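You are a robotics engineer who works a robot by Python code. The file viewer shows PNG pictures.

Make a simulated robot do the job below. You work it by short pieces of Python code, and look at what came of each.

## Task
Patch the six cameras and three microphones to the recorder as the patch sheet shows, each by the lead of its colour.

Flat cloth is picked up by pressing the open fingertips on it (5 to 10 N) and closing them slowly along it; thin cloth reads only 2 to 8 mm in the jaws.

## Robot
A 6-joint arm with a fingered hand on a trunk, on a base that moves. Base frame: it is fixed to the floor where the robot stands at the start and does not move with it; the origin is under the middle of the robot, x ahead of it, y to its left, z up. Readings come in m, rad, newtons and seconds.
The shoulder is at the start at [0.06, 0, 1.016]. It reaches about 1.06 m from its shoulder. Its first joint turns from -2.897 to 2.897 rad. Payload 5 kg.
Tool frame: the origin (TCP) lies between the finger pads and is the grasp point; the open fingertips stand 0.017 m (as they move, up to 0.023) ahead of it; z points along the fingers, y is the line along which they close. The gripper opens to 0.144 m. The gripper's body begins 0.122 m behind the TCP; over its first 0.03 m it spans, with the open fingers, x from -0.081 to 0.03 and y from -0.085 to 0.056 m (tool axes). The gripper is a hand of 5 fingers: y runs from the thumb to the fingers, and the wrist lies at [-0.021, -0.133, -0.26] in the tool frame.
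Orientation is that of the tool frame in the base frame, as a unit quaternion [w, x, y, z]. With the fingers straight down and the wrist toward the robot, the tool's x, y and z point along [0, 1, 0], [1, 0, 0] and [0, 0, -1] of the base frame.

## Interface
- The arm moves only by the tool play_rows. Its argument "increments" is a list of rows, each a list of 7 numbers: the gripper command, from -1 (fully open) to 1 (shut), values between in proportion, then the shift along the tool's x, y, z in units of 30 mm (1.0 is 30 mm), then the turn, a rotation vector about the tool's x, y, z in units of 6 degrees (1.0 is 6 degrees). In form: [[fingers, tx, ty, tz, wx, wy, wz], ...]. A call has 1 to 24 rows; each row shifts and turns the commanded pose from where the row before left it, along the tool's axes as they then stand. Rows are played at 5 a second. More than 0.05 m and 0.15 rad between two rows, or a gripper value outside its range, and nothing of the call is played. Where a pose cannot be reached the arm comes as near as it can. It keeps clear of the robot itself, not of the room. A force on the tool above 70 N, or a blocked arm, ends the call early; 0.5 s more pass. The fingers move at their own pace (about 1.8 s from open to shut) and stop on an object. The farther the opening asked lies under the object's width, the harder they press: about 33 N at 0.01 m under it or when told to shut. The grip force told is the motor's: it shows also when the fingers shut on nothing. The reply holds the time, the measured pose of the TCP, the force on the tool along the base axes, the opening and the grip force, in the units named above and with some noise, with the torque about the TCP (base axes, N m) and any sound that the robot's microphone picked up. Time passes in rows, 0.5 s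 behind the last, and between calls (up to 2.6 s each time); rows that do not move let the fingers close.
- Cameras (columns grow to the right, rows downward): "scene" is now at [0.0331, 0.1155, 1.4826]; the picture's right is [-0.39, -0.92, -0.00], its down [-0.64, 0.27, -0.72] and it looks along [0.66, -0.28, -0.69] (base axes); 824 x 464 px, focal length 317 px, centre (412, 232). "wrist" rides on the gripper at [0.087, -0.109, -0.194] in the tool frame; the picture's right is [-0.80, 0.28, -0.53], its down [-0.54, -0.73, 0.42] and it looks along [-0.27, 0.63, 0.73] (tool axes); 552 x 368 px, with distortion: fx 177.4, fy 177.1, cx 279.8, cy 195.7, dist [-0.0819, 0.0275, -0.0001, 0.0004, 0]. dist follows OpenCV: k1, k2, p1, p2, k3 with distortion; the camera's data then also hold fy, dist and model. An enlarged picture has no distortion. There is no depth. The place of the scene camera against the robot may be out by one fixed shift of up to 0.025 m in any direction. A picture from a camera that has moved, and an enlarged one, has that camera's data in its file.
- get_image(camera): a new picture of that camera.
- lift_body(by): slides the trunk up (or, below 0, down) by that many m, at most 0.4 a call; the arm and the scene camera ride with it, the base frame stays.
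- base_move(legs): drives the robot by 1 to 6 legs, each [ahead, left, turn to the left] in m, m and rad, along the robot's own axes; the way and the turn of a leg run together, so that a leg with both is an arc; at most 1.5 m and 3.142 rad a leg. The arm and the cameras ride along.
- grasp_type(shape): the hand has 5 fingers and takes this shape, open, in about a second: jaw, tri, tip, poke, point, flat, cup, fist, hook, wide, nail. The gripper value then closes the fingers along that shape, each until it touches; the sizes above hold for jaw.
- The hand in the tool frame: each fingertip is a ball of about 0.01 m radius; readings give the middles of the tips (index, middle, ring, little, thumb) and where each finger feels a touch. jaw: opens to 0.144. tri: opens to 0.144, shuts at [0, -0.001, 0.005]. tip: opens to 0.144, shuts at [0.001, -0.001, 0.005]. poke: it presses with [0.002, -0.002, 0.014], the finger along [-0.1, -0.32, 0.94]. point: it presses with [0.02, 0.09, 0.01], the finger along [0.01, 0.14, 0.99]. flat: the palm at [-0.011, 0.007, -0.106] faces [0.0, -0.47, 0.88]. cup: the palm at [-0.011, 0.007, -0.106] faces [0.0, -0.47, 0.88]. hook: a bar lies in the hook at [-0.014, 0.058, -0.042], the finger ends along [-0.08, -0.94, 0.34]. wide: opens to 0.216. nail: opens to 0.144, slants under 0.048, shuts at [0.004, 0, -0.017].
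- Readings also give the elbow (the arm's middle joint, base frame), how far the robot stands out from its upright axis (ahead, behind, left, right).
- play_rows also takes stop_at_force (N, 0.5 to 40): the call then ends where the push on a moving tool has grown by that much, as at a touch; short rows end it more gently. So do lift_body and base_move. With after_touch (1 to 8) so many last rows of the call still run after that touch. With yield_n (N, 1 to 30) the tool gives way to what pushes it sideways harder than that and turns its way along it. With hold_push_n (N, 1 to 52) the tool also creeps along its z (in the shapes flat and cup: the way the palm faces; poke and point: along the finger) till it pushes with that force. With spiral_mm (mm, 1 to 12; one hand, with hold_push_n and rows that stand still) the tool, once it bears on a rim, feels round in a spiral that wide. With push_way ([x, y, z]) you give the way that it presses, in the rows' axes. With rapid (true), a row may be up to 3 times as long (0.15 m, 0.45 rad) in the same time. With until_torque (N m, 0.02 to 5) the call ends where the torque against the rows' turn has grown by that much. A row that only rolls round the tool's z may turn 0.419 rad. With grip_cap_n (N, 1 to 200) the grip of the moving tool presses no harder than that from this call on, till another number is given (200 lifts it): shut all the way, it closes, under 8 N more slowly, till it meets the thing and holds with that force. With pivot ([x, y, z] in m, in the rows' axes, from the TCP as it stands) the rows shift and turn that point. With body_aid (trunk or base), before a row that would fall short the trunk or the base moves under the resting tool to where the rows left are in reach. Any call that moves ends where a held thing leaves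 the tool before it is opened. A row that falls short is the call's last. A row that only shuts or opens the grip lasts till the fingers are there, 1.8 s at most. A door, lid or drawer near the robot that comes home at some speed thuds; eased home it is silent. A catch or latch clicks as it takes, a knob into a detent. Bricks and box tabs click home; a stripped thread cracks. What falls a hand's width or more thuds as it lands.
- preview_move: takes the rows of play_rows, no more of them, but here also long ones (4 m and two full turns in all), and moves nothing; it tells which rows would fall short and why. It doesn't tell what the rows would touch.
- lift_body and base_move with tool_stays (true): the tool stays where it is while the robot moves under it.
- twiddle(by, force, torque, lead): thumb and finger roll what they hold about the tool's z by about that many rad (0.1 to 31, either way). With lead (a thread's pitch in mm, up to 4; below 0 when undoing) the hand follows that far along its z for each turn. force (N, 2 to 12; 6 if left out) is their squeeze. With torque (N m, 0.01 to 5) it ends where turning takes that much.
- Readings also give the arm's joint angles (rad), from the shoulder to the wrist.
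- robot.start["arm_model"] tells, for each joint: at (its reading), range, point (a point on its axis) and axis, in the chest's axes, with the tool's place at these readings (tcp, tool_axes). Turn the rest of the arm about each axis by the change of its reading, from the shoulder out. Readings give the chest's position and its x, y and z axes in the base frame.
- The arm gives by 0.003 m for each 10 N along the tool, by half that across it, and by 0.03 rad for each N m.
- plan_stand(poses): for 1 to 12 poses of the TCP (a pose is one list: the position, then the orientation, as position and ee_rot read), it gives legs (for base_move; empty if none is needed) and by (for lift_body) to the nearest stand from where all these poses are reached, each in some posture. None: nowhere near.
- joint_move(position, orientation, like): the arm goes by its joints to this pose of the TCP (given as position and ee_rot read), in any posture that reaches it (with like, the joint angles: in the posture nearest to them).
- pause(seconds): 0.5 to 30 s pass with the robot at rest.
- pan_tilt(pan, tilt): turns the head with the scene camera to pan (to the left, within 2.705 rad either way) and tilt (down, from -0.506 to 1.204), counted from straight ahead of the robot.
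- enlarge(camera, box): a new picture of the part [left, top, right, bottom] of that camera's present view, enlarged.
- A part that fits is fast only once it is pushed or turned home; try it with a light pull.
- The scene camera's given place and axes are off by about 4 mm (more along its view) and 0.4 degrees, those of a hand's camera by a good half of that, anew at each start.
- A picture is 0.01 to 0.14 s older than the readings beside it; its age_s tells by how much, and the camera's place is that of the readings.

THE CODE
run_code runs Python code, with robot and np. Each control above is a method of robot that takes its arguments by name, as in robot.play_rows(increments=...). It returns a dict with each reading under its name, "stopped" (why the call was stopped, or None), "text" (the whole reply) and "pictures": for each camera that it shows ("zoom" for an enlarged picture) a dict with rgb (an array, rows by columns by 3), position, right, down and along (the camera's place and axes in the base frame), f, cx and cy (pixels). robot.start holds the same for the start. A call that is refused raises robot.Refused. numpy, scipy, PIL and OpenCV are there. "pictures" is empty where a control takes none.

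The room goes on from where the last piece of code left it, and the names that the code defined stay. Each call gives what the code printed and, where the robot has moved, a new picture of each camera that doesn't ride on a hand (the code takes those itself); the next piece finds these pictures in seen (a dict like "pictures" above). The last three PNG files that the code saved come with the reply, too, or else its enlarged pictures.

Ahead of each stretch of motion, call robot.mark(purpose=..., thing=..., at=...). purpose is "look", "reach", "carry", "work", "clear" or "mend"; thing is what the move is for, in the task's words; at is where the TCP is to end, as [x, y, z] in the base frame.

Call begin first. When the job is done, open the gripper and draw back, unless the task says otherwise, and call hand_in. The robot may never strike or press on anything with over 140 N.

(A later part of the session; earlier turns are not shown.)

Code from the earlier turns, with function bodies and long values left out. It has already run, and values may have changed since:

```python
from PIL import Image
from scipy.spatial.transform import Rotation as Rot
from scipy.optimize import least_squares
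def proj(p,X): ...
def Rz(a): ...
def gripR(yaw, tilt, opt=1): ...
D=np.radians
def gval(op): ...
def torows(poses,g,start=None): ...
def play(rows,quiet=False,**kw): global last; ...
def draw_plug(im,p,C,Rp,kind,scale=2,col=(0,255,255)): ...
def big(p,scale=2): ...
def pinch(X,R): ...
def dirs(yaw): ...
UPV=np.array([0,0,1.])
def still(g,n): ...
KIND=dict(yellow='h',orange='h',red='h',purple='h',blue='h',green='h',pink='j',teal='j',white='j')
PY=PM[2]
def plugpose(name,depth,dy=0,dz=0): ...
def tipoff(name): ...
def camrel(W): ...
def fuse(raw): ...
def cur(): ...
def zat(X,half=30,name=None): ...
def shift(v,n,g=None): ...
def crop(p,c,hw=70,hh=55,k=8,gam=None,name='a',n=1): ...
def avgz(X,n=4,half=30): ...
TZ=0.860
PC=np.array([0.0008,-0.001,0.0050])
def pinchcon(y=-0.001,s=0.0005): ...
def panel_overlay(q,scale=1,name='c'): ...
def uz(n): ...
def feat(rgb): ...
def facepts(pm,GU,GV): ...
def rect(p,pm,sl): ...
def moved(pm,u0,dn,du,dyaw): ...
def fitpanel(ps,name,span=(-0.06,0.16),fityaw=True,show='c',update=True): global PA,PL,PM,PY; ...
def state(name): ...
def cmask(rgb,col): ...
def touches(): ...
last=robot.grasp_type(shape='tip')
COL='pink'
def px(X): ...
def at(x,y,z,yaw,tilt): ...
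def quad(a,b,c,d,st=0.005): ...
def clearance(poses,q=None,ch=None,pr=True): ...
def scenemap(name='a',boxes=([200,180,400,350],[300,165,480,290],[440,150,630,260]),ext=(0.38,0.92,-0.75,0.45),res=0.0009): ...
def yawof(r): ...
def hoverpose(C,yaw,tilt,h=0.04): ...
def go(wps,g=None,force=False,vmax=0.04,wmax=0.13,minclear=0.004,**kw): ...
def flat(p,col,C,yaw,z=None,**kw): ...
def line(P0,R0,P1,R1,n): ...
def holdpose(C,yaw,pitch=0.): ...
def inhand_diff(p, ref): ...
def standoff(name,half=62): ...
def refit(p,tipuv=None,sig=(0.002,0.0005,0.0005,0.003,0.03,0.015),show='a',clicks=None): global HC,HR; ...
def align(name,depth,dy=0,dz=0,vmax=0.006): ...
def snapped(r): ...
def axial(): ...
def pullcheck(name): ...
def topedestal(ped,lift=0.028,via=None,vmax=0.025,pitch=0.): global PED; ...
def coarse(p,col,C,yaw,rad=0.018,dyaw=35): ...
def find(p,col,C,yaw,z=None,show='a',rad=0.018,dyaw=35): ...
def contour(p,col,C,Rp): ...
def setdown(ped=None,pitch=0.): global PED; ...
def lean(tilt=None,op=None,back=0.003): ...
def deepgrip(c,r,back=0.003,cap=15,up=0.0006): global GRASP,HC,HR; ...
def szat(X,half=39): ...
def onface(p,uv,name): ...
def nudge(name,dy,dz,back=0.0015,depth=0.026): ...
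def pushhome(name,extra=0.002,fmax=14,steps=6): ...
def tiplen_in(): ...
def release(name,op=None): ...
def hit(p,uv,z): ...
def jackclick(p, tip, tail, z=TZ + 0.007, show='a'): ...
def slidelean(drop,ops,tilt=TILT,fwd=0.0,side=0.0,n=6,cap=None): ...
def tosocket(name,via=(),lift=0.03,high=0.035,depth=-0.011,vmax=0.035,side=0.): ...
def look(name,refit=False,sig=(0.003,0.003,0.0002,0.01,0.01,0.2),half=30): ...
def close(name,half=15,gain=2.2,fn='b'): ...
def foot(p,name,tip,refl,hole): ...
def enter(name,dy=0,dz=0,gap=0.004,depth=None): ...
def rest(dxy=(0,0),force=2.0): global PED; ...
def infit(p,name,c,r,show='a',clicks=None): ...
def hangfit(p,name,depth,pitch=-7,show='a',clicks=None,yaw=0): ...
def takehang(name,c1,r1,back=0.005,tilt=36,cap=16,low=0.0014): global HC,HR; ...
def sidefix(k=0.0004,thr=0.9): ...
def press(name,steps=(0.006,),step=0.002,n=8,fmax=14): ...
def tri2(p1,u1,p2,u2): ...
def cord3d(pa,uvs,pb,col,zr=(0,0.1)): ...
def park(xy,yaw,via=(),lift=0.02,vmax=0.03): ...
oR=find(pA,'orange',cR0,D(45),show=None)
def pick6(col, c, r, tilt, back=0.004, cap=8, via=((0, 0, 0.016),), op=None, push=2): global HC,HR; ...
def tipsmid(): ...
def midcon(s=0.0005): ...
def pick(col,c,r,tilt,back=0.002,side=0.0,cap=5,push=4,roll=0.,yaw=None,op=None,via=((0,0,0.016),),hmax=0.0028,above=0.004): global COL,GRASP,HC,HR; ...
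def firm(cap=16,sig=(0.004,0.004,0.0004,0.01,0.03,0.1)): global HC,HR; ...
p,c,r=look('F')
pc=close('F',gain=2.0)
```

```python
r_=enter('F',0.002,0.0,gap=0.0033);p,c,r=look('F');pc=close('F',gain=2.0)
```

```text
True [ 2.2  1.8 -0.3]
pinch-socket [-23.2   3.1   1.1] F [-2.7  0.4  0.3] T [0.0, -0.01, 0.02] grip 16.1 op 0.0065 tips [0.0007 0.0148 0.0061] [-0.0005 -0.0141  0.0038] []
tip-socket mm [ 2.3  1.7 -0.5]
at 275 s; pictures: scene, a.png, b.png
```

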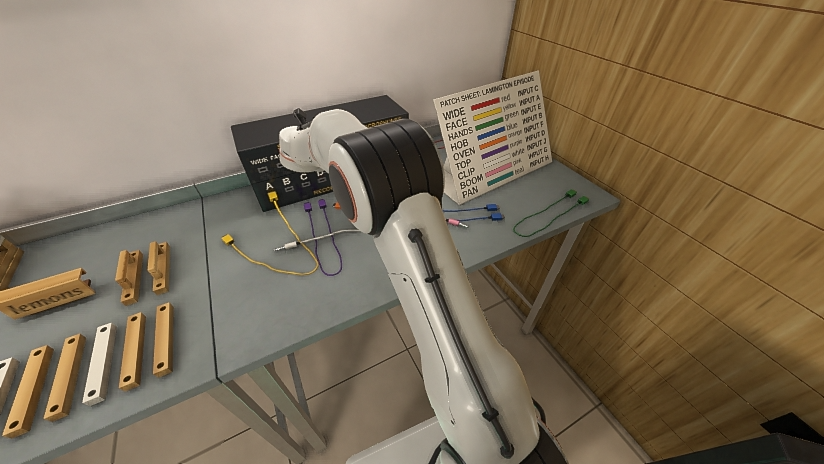

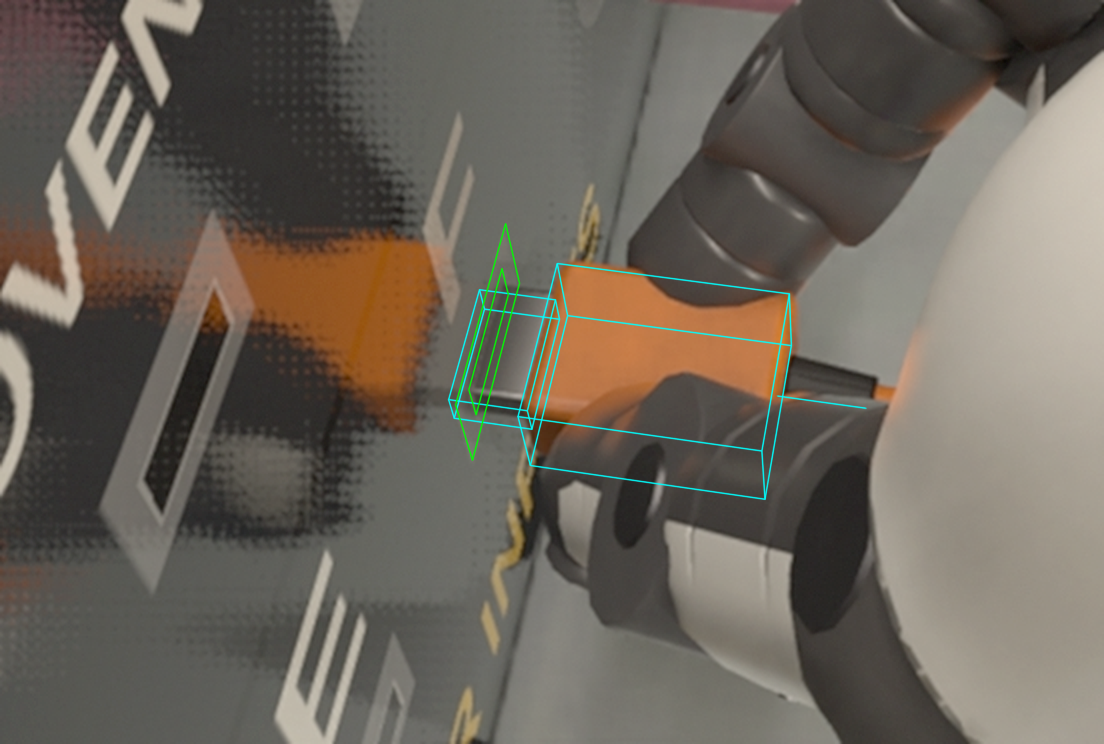

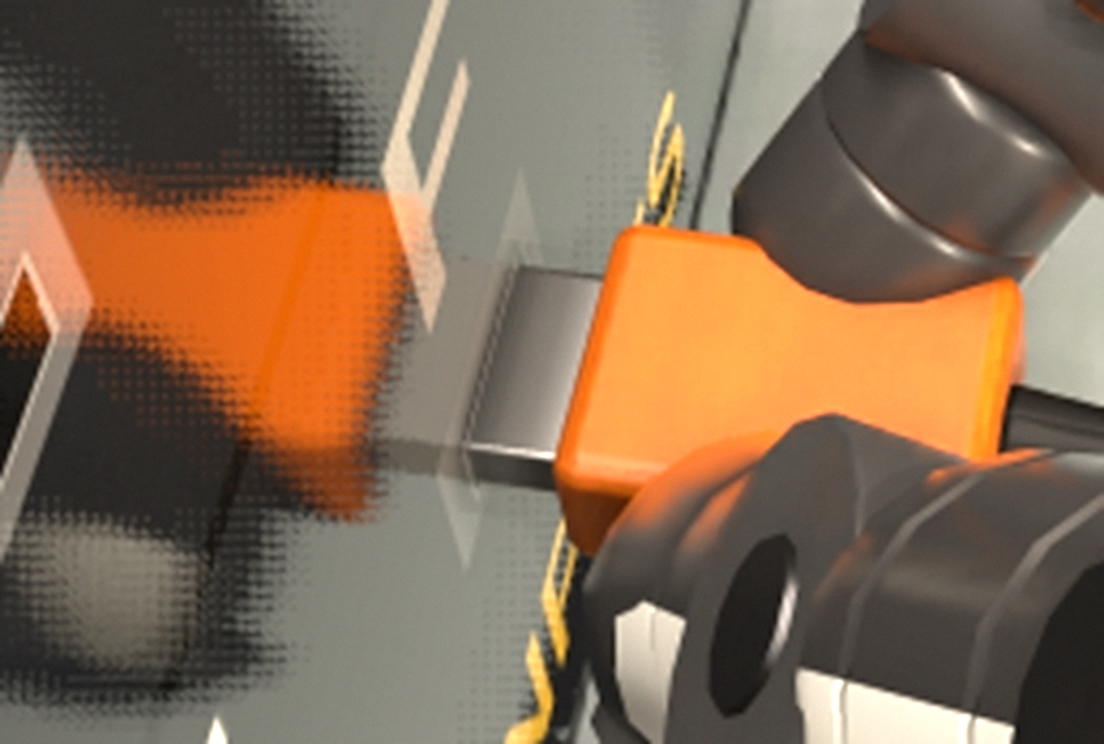

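```python
ok=press('F',(0.005,0.003))
if ok: print('holds',pullcheck('F'))
pc=close('F',half=22,gain=1.5)
```

```text
pinch-socket [-20.7   1.7   0.2] F [-7.9 -0.9  1.3] T [0.0, 0.01, -0.01] grip 16.1 op 0.0065 tips [0.0007 0.0148 0.0061] [-0.0014 -0.0142  0.0043] []
pinch-socket [-20.3  -0.    1.7] F [-10.8  -1.7   0.9] T [0.01, 0.04, -0.05] grip 16.0 op 0.0066 tips [0.0007 0.0148 0.0061] [-0.0031 -0.0119  0.0037] []
pinch-socket [-16.1   2.2   0.4] F [-8.8 -0.6  0.6] T [-0.05, 0.06, -0.03] grip 16.4 op 0.0065 tips [0.0007 0.0148 0.0061] [-0.0011 -0.0143  0.0044] ['heard: snap']
snap
pinch-socket [-18.3   1.2  -1.1] F [ 0.5 -0.6 -1.6] T [-0.02, -0.04, 0.05] grip 16.5 op 0.0063 tips [0.0007 0.0148 0.0061] [ 0.001  -0.014   0.0045] []
pinch-socket [-18.7   1.1  -0.9] F [ 3.8  0.6 -2.2] T [-0.03, 0.0, 0.01] grip 15.4 op 0.0062 tips [0.0007 0.0148 0.0061] [ 0.001  -0.014   0.0045] []
holds True
  (camera and reading differ by mm [0.6 0.5 3.1] )
  (camera and reading differ by mm [0.6 0.5 3.1] )
  (camera and reading differ by mm [0.6 0.5 3.1] )
at 278 s; pictures: scene, b.png
```

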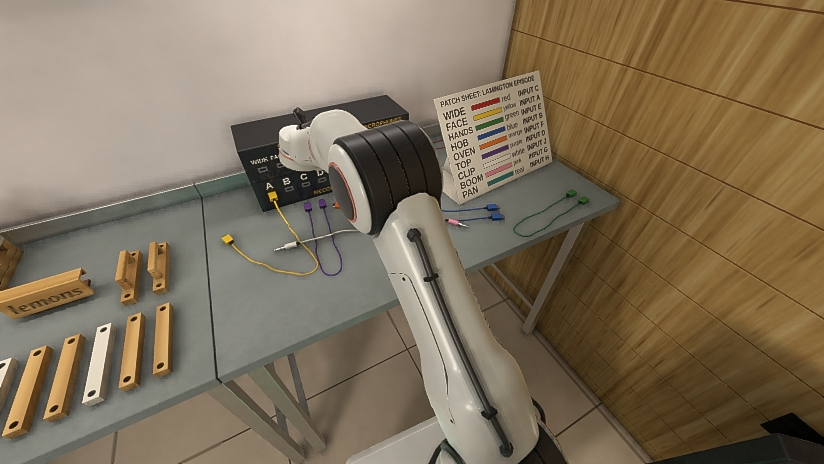

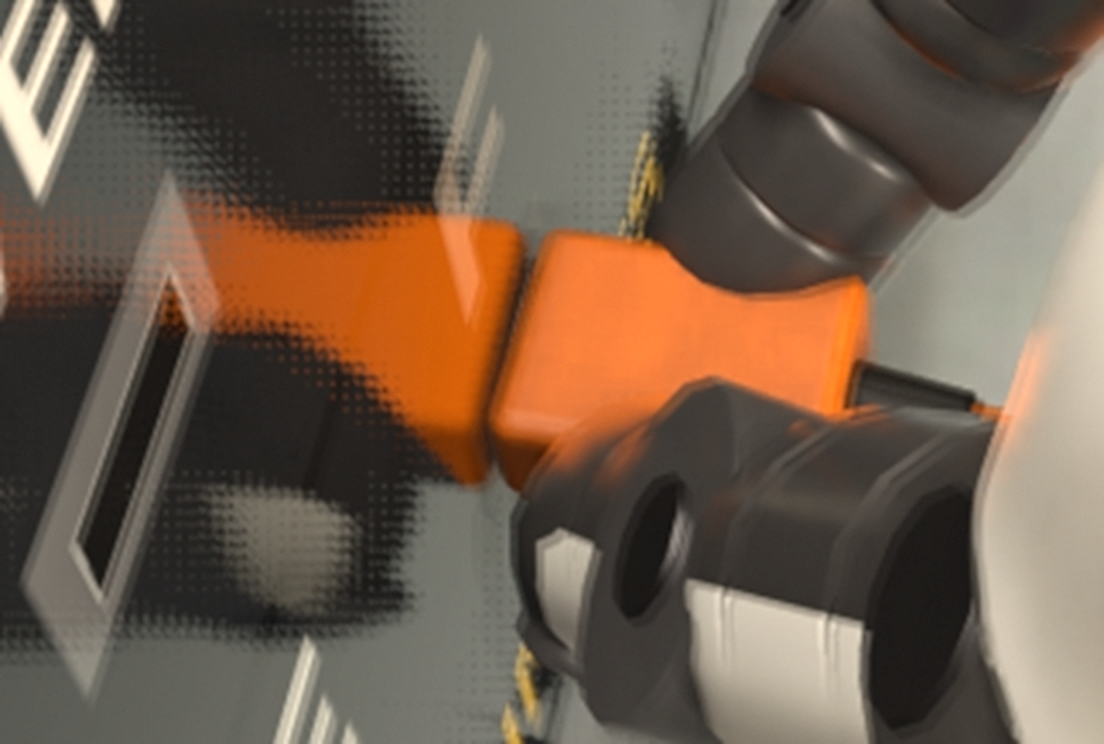

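```python
s=szat(np.array([0.68,0.19,TZ]),20);Image.fromarray(big(s)).save('a.png');sW=s
```

```text
at 278 s; pictures: a.png
```

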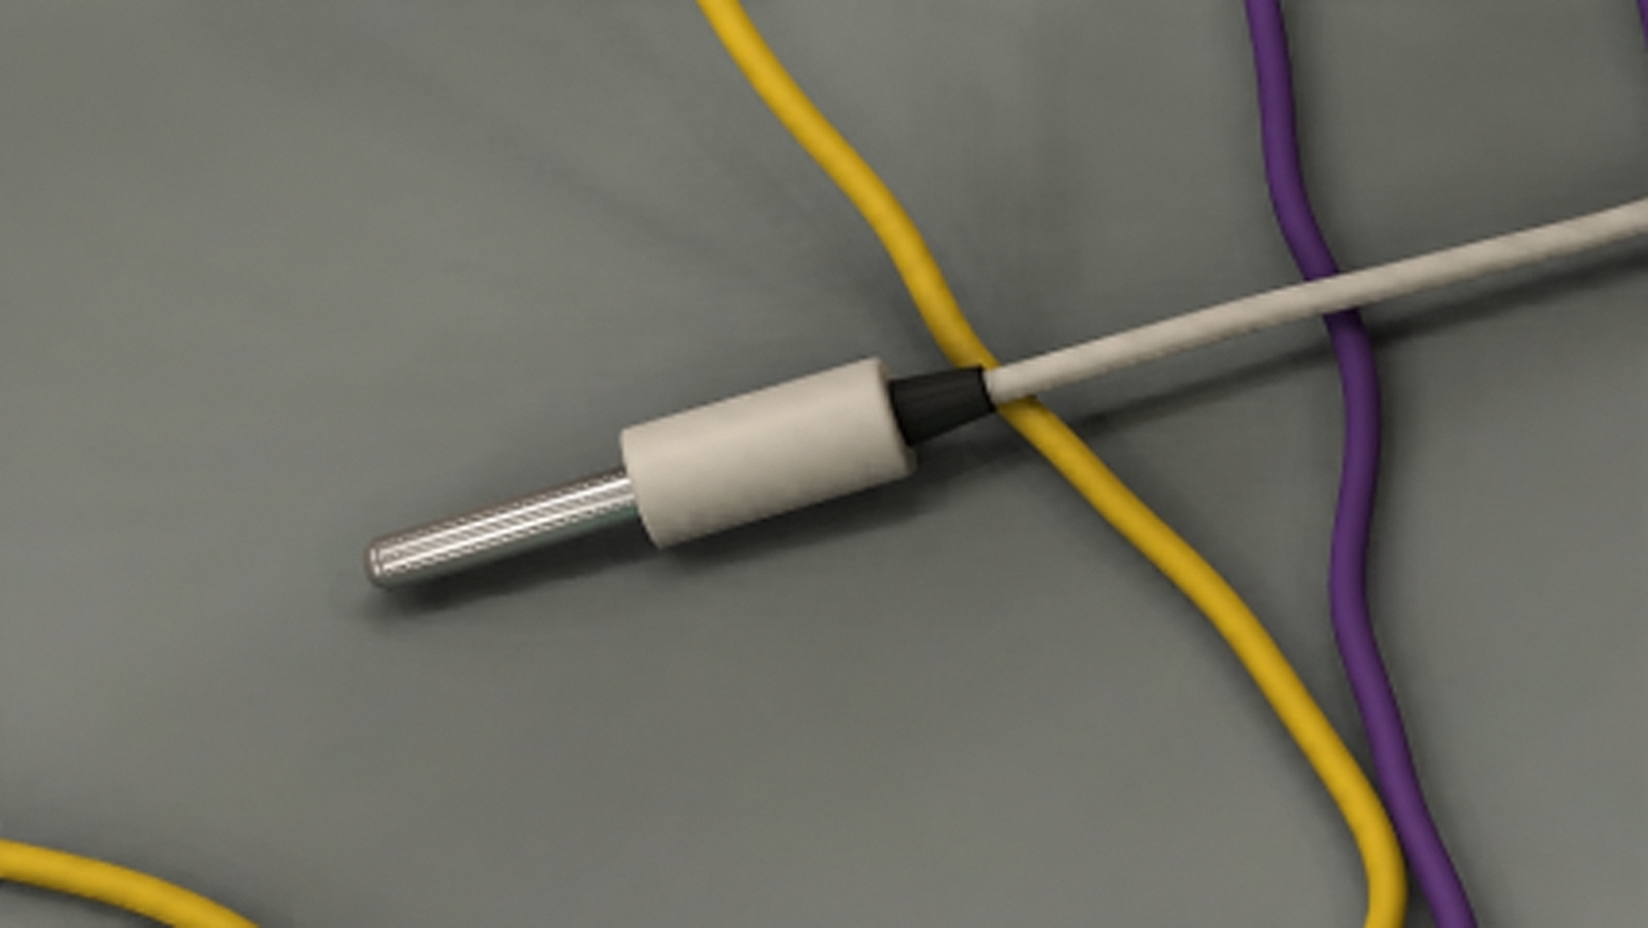

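```python
cW,rW=jackclick(sW,(372,563),(988,386),z=TZ+0.008)
w=release('F')
hv=hoverpose(cW,yawof(rW),D(4),0.035)
robot.mark(purpose='reach',thing='white lead, second plug',at=list(map(float,hv[0])))
r_=go([w,at(0.775,0.02,0.965,18,18),at(0.715,0.12,0.945,62,4),hv],g=gval(0.021),quiet=True);print(last['ft_force'])
p=zat(cW,35);im=big(p);draw_plug(im,p,cW,rW,'j');Image.fromarray(im).save('a.png')
```

```text
jack [0.6763 0.1938 0.868 ] yaw 91.1 len 0.0663
ikerr 0.0000 maxdj 0.16 q [-0.29  0.24  0.    1.88 -0.39  0.46  0.4 ] j2min 0.24 {'panel': (0.014, 'ttip', 0), 'table': (0.055, 'iDIP', 16)}
[-0.7, -0.3, -0.2]
at 284 s; pictures: scene, a.png
```

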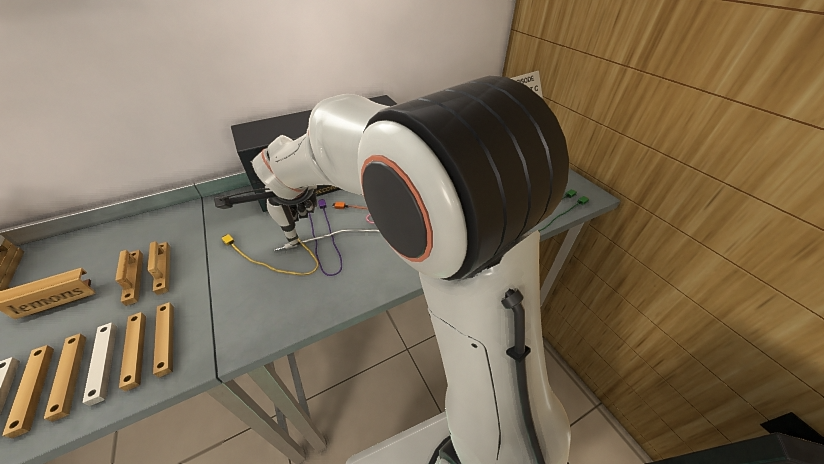

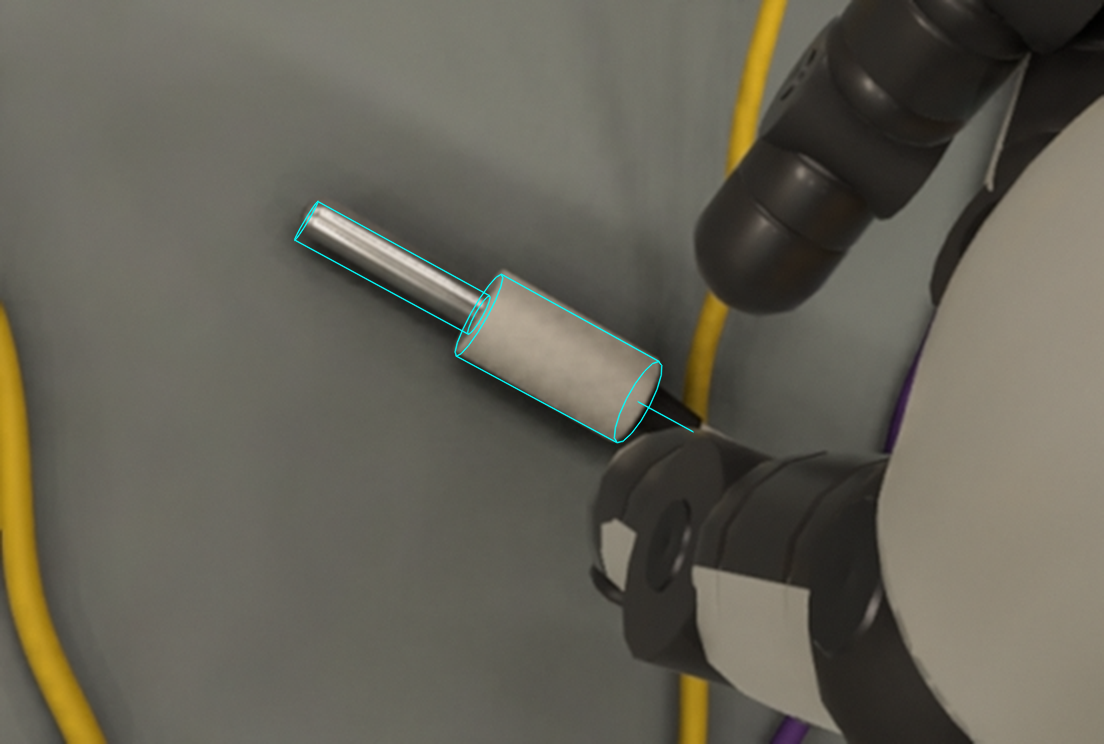

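```python
s=szat(oR[0],20);oR=find(s,'orange',oR[0],D(45),show='b',rad=0.012)
cW,rW=jackclick(p,(308,219),(700,429),z=TZ+0.008)
pick('white',cW,rW,D(4),back=0.003)
t=oR[0]+np.array([-0.002,0,0]);print(yawof(oR[1]))
for yw in (25,35,45): clearance([pinch(t+0.012*UPV,gripR(D(yw),D(tt))) for tt in (5,12,19,26,32,38)],q=[-0.2,0.53,0,1.56,-1.1,0.96,1.4])
```

```text
coarse score 0.95 moved mm [5.6 6.6 0. ]
orange centre [0.7871 0.0401 0.866 ] yaw,pitch(down+),roll [61.5  0.   0. ] n [602] rms mm [0.16] moved mm [ 0.1 -0.4 -0. ]
jack [0.6771 0.1938 0.868 ] yaw 91.6 len 0.0678
ikerr 0.0000 maxdj 0.03 q [-0.29  0.32  0.    1.86 -0.41  0.39  0.45] j2min 0.26 {'table': (0.025, 'iDIP', 3)}
   tips [[0.693, 0.1911, 0.8724], [0.6622, 0.1888, 0.8736]] touch [(0, [0.6838, 0.1905, 0.8697]), (4, [0.673, 0.1888, 0.8697])]
   pinch height 0.0116 xy error [ 0.2 -1.1]
   tips [[0.6927, 0.1916, 0.8724], [0.663, 0.1888, 0.8738]] touch [(0, [0.6837, 0.1911, 0.8694]), (4, [0.6641, 0.1926, 0.8639])]
   grip 4.7 [0.002, 0.0146, 0.0043] [-0.0001, -0.0151, 0.0027]
1.0732747543719707
ikerr 0.0000 maxdj 0.35 q [-0.16  0.43  0.    1.88 -1.63  0.54  2.68] j2min 0.43 {'panel': (0.039, 'camera', 0), 'table': (0.023, 'iDIP', 5)}
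ikerr 0.0000 maxdj 0.50 q [-0.09  0.41  0.    1.92 -1.79  0.33  2.79] j2min 0.41 {'panel': (0.045, 'iPIP', 0), 'table': (0.023, 'iDIP', 5)}
ikerr 0.0039 maxdj 0.89 q [-0.01  0.41  0.    1.9  -2.07  0.12  3.  ] j2min 0.41 {'panel': (0.038, 'iPIP', 0), 'table': (0.023, 'iDIP', 5)}
at 288 s; pictures: scene, b.png, a.png
```

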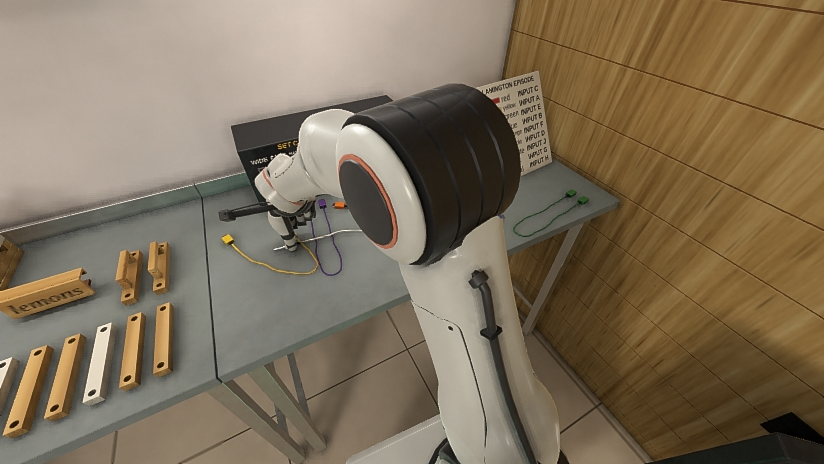

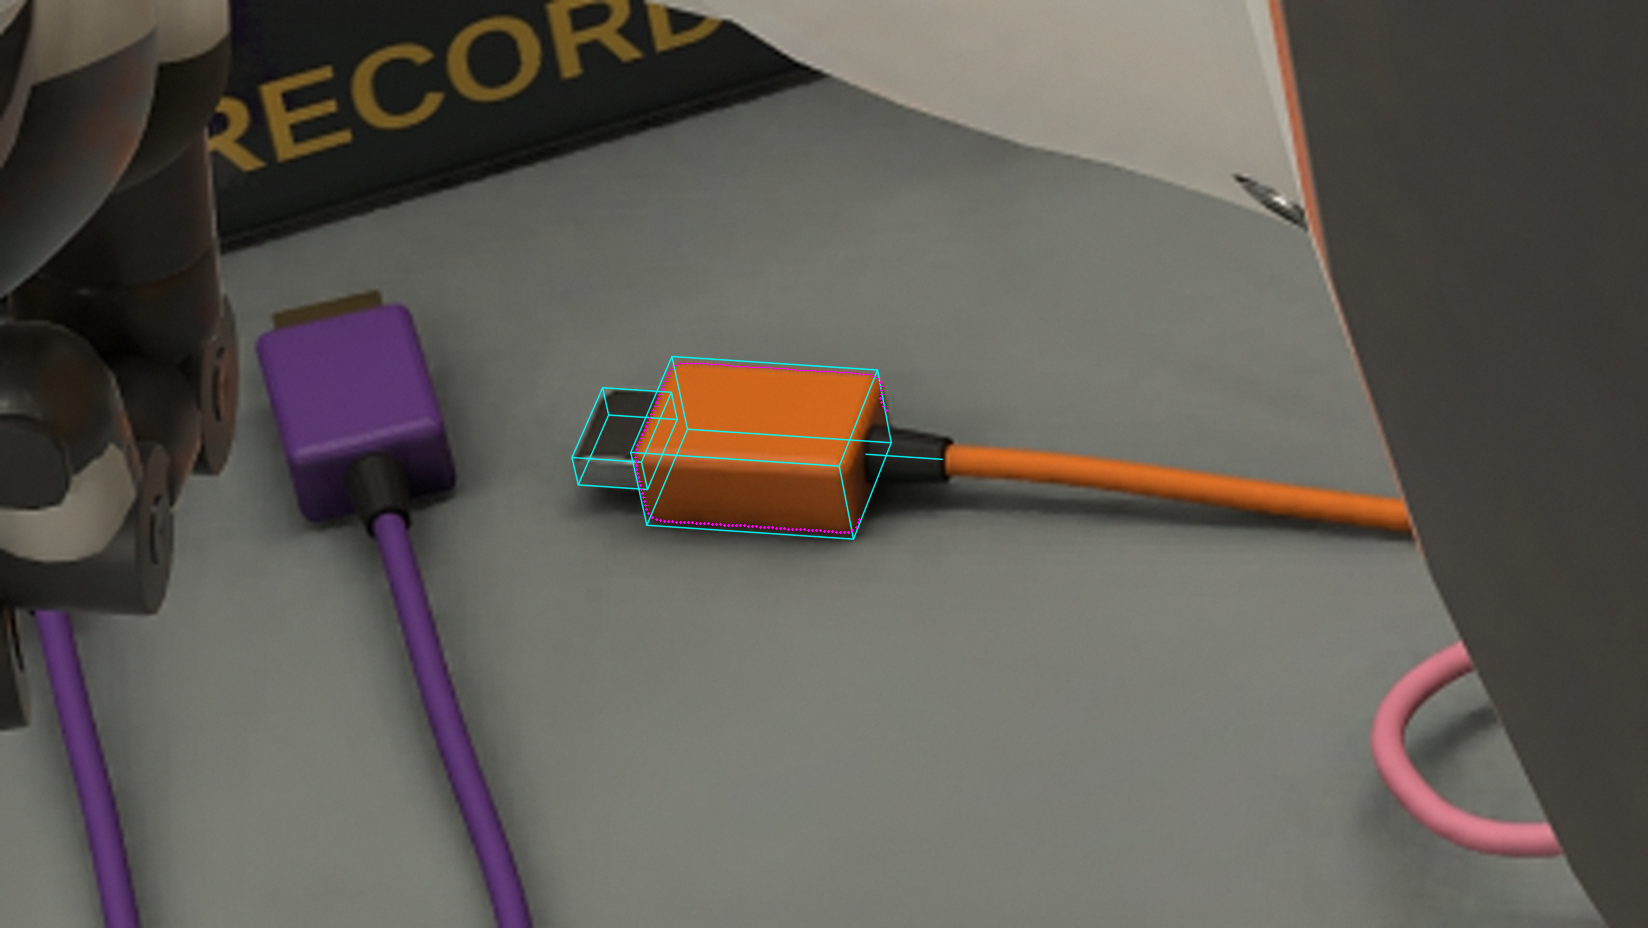

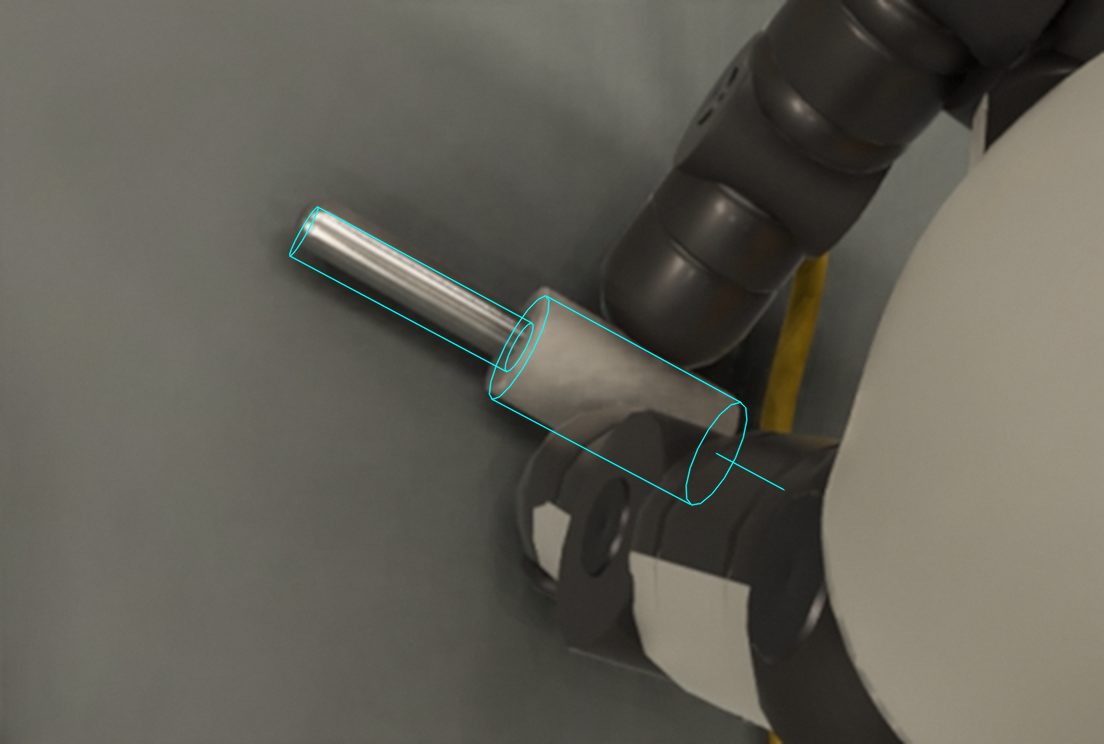

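```python
ped=(oR[0]+np.array([-0.001,0,0])+0.001*oR[1][:,0],oR[1])
p=topedestal(ped,lift=0.022,via=[holdpose([0.745,0.09,TZ+0.045],D(70))],vmax=0.03);print(last['ft_force'],last['fingertips'][0],last['fingertips'][4])
```

```text
ikerr 0.0000 maxdj 0.09 q [-0.11  0.52  0.    1.53 -0.74  0.68  0.86] j2min 0.30 {'panel': (0.03, 'iPIP', 9), 'table': (0.031, 'iDIP', 0)}
t 290.4 | position [0.7864, 0.038, 0.89] | ee_rot [-0.023, 0.859, 0.51, 0.03] | ft_force [-0.3, -0.9, -0.5] | ft_torque [0.02, -0.02, -0.01] | opening 0.0161 | finger_force 5.1 | joint angles [-0.106, 0.522, 0.0, 1.525, -0.724, 0.677, 0.843]
   > touch: [[0.0022, 0.0058, 0.0054], -, -, -, [0.0004, -0.0067, 0.0069]]
   > joints allow a turn about the tool's z of: [1.222, -0.349]
   tips [0.002, 0.0146, 0.0043] [-0.0001, -0.0151, 0.0027] stopped: None
   tips [[0.8003, 0.0331, 0.8857], [0.7732, 0.0453, 0.8874]] touch [(0, [0.7927, 0.0375, 0.8847]), (4, [0.7809, 0.042, 0.8832])]
   over pedestal by mm [0.5 1.1 1.6]
[-0.3, -0.9, -0.5] [0.002, 0.0146, 0.0043] [-0.0001, -0.0151, 0.0027]
at 290 s; pictures: scene, a.png
```

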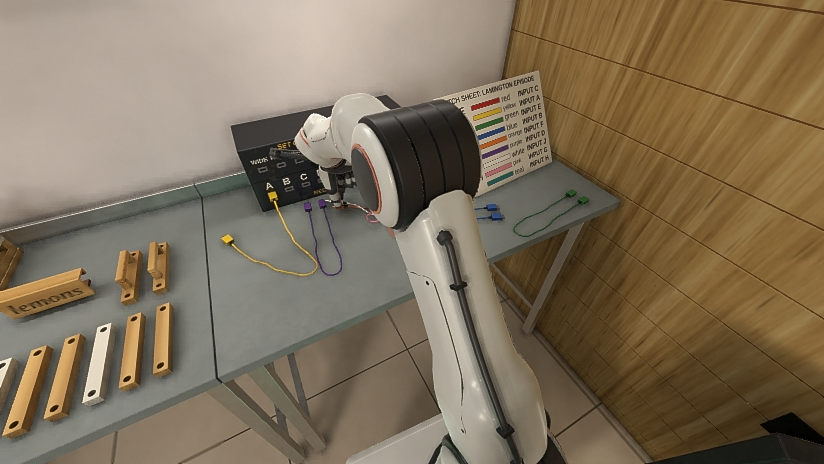

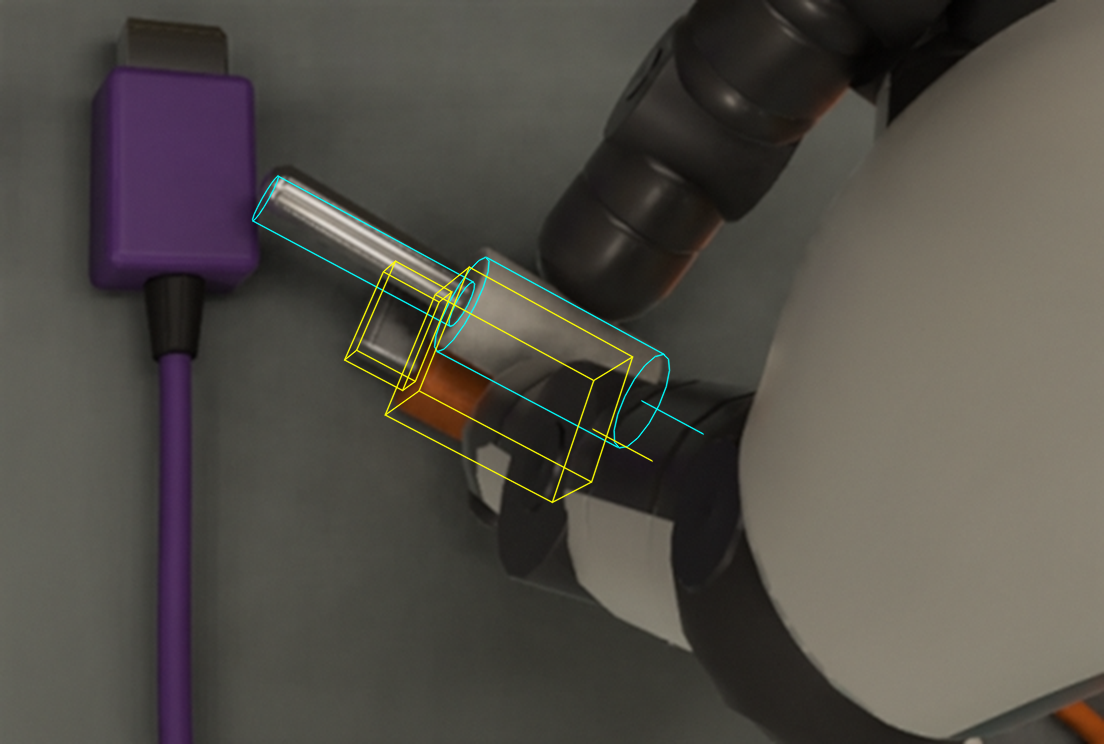

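```python
def slideturn(drop,yaw1,ops,tilt=38,press=0.003,cap=None):
    global PED
    Cp,py=PED;P,R=cur();X0=P+R@PC;t0=np.degrees(np.arccos(-R[2,2]));y0=np.degrees(py)
    uy=[0,0,0.08,0.24,0.42,0.6,0.76,0.88,0.96,1,1];ut=[0,0,0,0.03,0.12,0.24,0.38,0.56,0.74,0.91,1]
    dz=[drop*0.35,drop*0.7]+[drop]*6+[drop+press*0.3,drop+press*0.7,drop+press]
    ps=[pinch(X0-UPV*d,gripR(D(y0+(yaw1-y0)*a),D(t0+(tilt-t0)*b))) for a,b,d in zip(uy,ut,dz)]
    robot.mark(purpose='work',thing=COL+' plug, deeper grip',at=list(map(float,ps[-1][0])));clearance(ps)
    rows=torows(ps,1)
    for rw,o in zip(rows,list(ops)+[ops[-1]]*len(rows)): rw[0]=1. if o is None else float(gval(o))
    play(rows,quiet=True,**({} if cap is None else {'grip_cap_n':cap}));touches();P,R=cur()
    py=D(yaw1);pa,pl=dirs(py);Cp=np.r_[(P+R@PC+0.003*pa)[:2],Cp[2]];PED=(Cp,py)
    print('   F',last['ft_force'],'grip',last['finger_force'],'tips above axis mm %.1f'%((tipsmid()-Cp)[2]*1000))
    p=zat(Cp+0.008*pa,32);im=big(p);Image.fromarray(im).save('b.png');draw_plug(im,p,Cp,Rz(py),KIND[COL]);Image.fromarray(im).save('a.png');return p
h,F=rest((-0.001,0.0))
p=slideturn(h-max(F,0)/1900+0.0012,22,[None,0.0115])
```

```text
rest: stopped True pinch above axis mm 4.7 Fz 1.3 tips [0.0004, 0.0134, 0.0055] [-0.0001, -0.0151, 0.0027]
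ikerr 0.0000 maxdj 0.30 q [-0.18  0.44  0.    1.87 -1.61  0.6   2.68] j2min 0.44 {'panel': (0.029, 'iPIP', 1), 'table': (0.021, 'iDIP', 10)}
   tips [[0.7922, 0.0222, 0.8817], [0.7792, 0.0482, 0.882]] touch [(0, [0.7896, 0.0256, 0.8767]), (4, [0.7843, 0.0407, 0.8797])]
   F [-0.5, -1.0, 8.4] grip 5.3 tips above axis mm 2.9
  (camera and reading differ by mm [-2.2  1.  -2.5] )
at 294 s; pictures: scene, b.png, a.png
```

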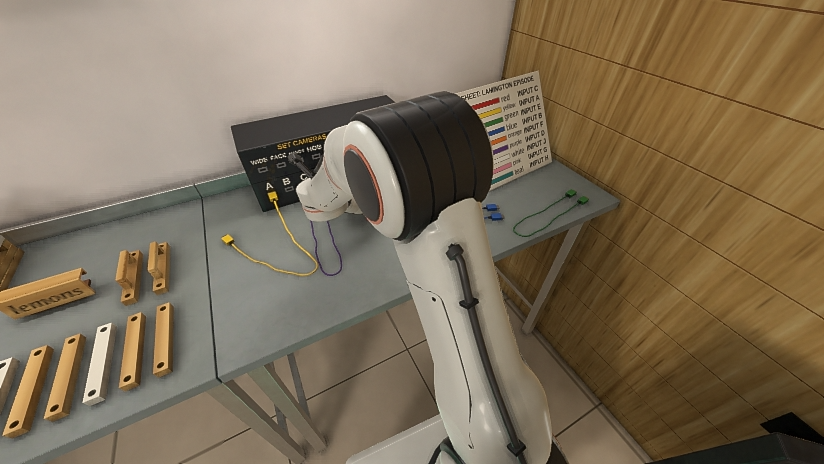

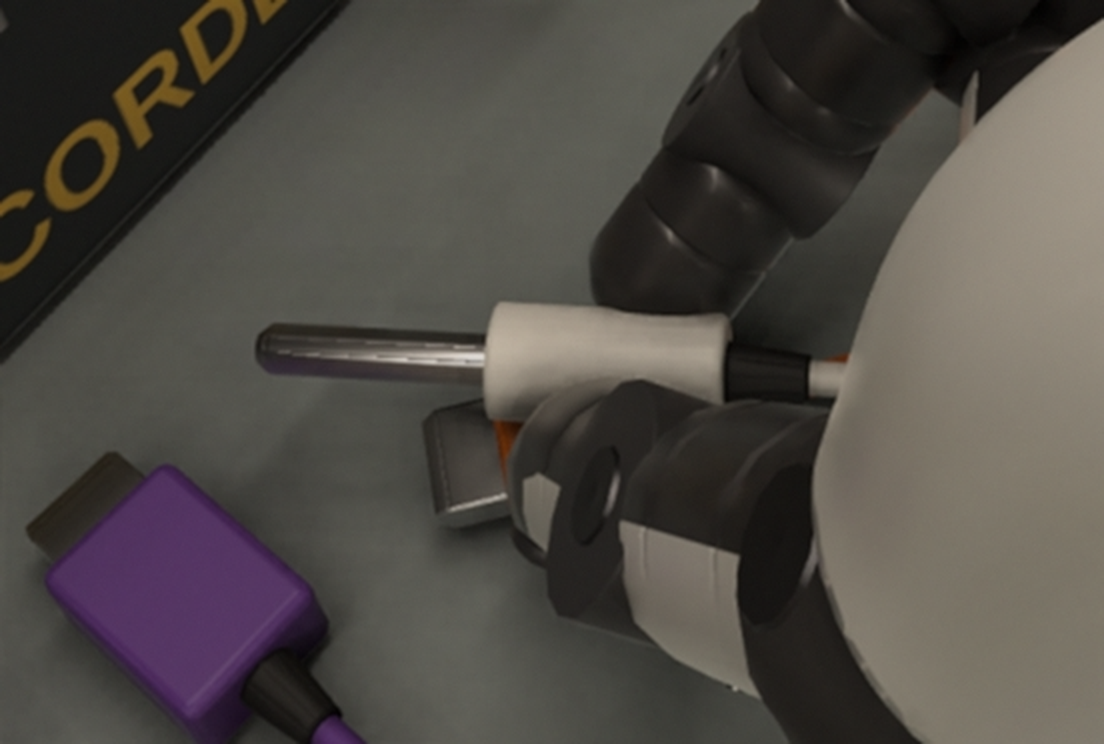

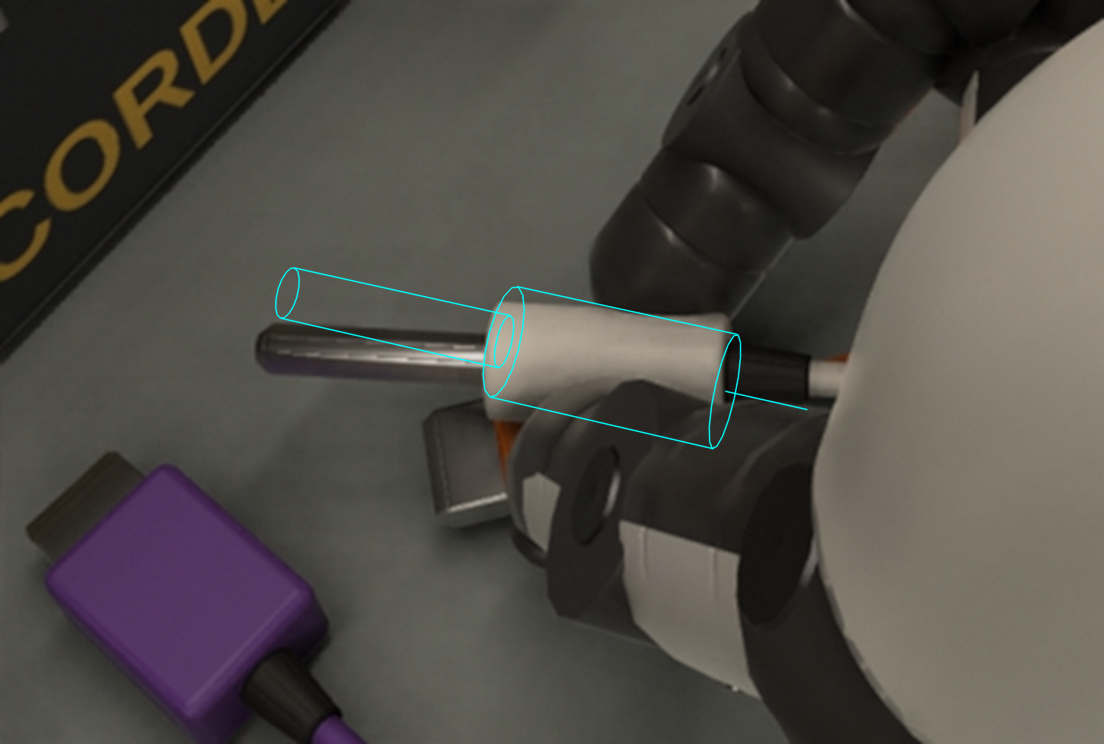

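```python
play(still(1,2),grip_cap_n=15,quiet=True);touches();print(last['finger_force'],last['ft_force'],last['fingertips'][0],last['fingertips'][4])
Cp,py=PED;p=zat(Cp+0.008*dirs(py)[0],26);print('tips above axis',(tipsmid()-Cp)[2]);Image.fromarray(np.clip(255*(big(p)/255.)**0.8,0,255).astype(np.uint8)).save('a.png')
```

```text
tips [[0.7922, 0.0221, 0.8817], [0.7814, 0.0462, 0.8826]] touch [(0, [0.7903, 0.0263, 0.8784]), (4, [0.7845, 0.0406, 0.8798])]
14.7 [0.2, -1.4, 8.1] [0.0015, 0.0138, 0.0046] [0.0014, -0.0126, 0.0031]
  (camera and reading differ by mm [-2.2  0.9 -2.5] )
tips above axis 0.0019284701307872298
at 295 s; pictures: scene, a.png
```

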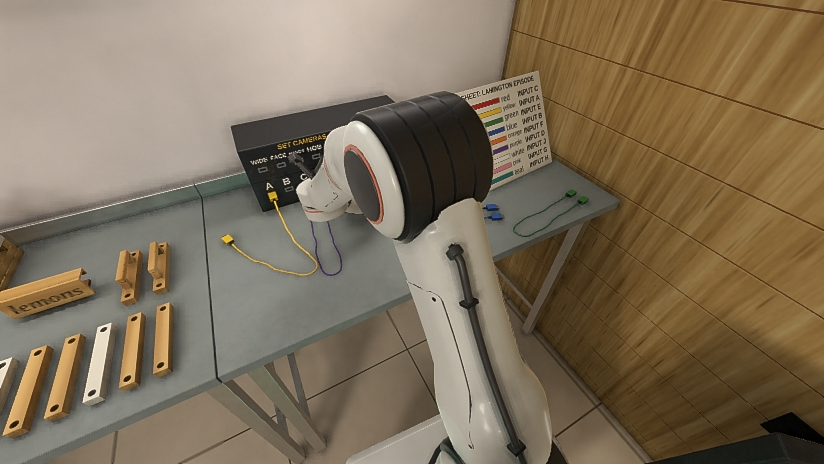

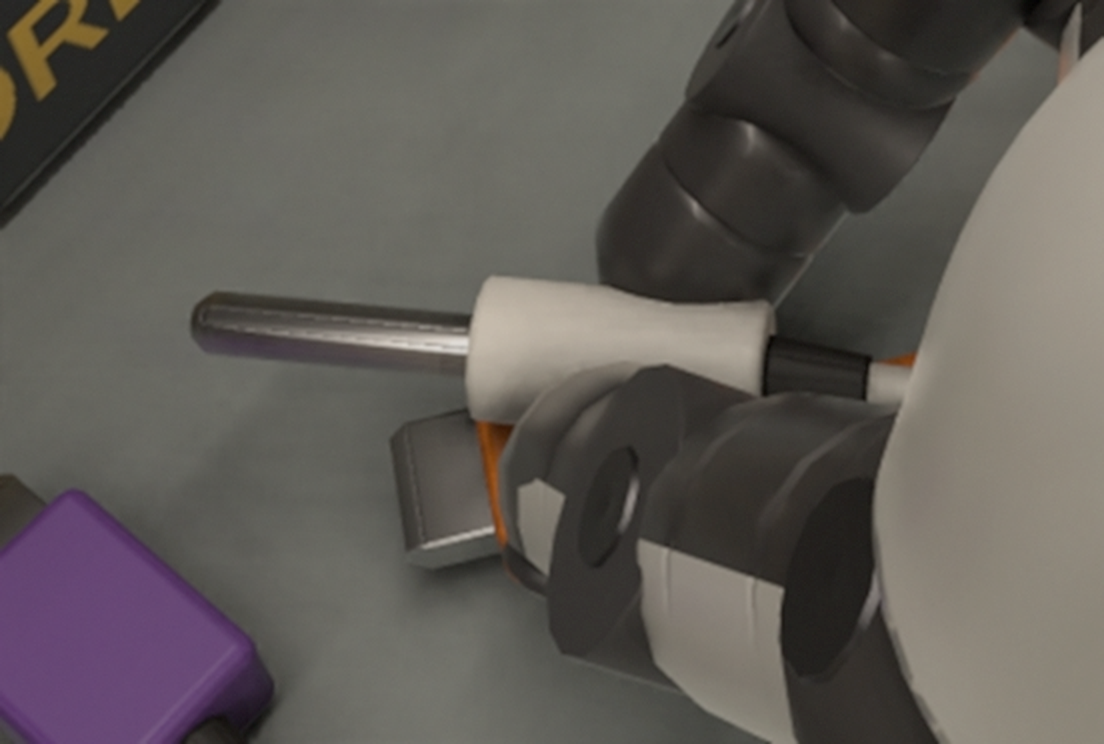

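```python
def jackfit(p,tip,boot,c0,r0,sz=0.0005,sp=0.08,show='a'):
    m=tipsmid()
    def pose(x): return c0+r0@x[:3],r0@Rot.from_rotvec([0,x[3],x[4]]).as_matrix()
    def f(x):
        c,r=pose(x);e=[(proj(p,c+r[:,0]*0.0425)*2-tip)/2,(proj(p,c-r[:,0]*0.0245)*2-boot)/2,[x[2]/sz,x[3]/sp,((r.T@(m-c))[1]-0.0003)/0.0005]]
        return np.concatenate(e)
    c,r=pose(least_squares(f,np.zeros(5),x_scale=[1e-3]*3+[0.03]*2).x)
    print('jack',c,Rot.from_matrix(r).as_euler('ZYX',degrees=True).round(1),'tips mid',(r.T@(m-c)*1000).round(1))
    if show: im=big(p);draw_plug(im,p,c,r,'j');Image.fromarray(im).save(show+'.png')
    return c,r
c,r=jackfit(p,(205,323),(868,378),Cp+0.0007*UPV,Rz(py+D(10)))
```

```text
jack [0.7903 0.0368 0.8797] [29.4  2.1 -0. ] tips mid [-5.1  0.3  1.1]
at 295 s; pictures: a.png
```

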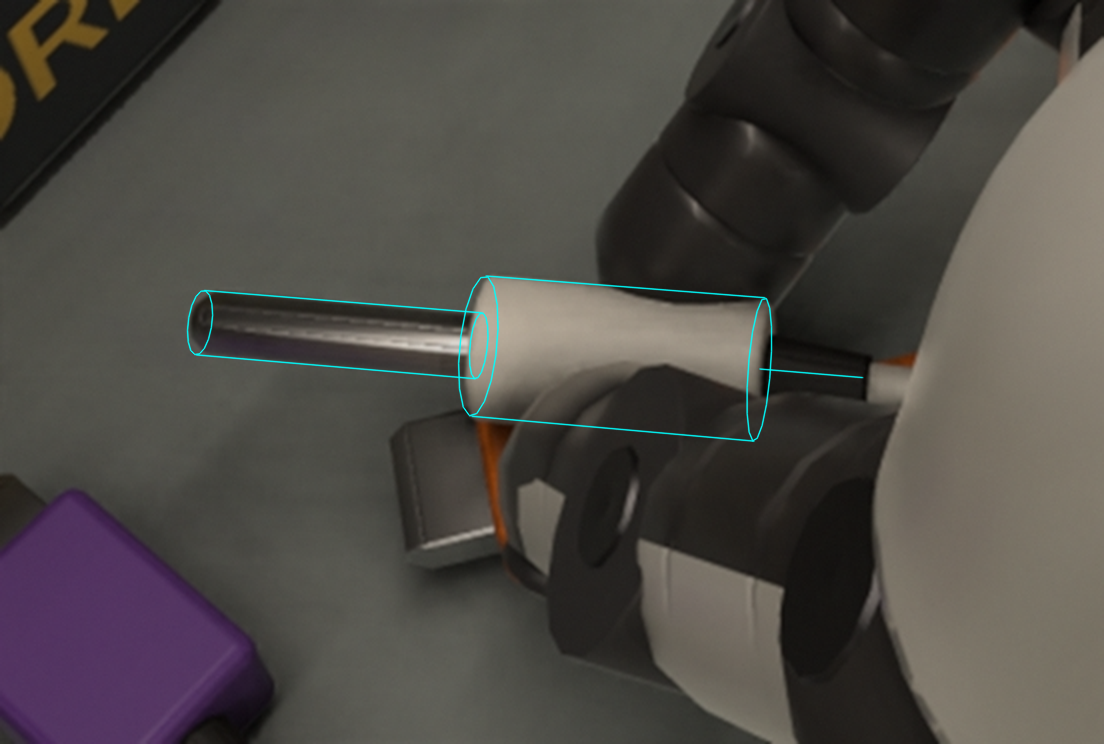

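```python
c,r=jackfit(p,(206,323),(871,378),Cp+0.0003*UPV,Rz(py+D(10))@Rot.from_rotvec([0,D(-0.5),0]).as_matrix(),sp=0.005,show=None)
P,R=cur();HC,HR=R.T@(c-P),R.T@r
p,c,r=tosocket('CLIP',lift=0.03,via=[holdpose([0.795,-0.01,0.965],D(14))],high=0.002,side=0.02);print(last['finger_force'])
```

```text
jack [0.7902 0.0364 0.8791] [30.7 -0.3  0. ] tips mid [-4.7  0.8  1.9]
ikerr 0.0000 maxdj 0.14 q [-0.09  0.48  0.    1.49 -1.3   1.09  2.21] j2min 0.38 {'panel': (0.044, 'ttip', 7), 'table': (0.038, 'iDIP', 0)}
None
pinch-socket [-57.4   1.3  -4.1] F [ 0.4  0.8 -0.5] T [-0.01, -0.02, -0.01] grip 6.8 op 0.0101 tips [0.0023 0.0132 0.0051] [ 0.0015 -0.014   0.0039] []
panel fit at CLIP back -0.5 left 0.0 mm, yaw 5.11 deg, corr 0.64
tip-socket mm [-9.9 -0.1 -5.6]
6.8
at 298 s; pictures: scene, c.png, a.png
```

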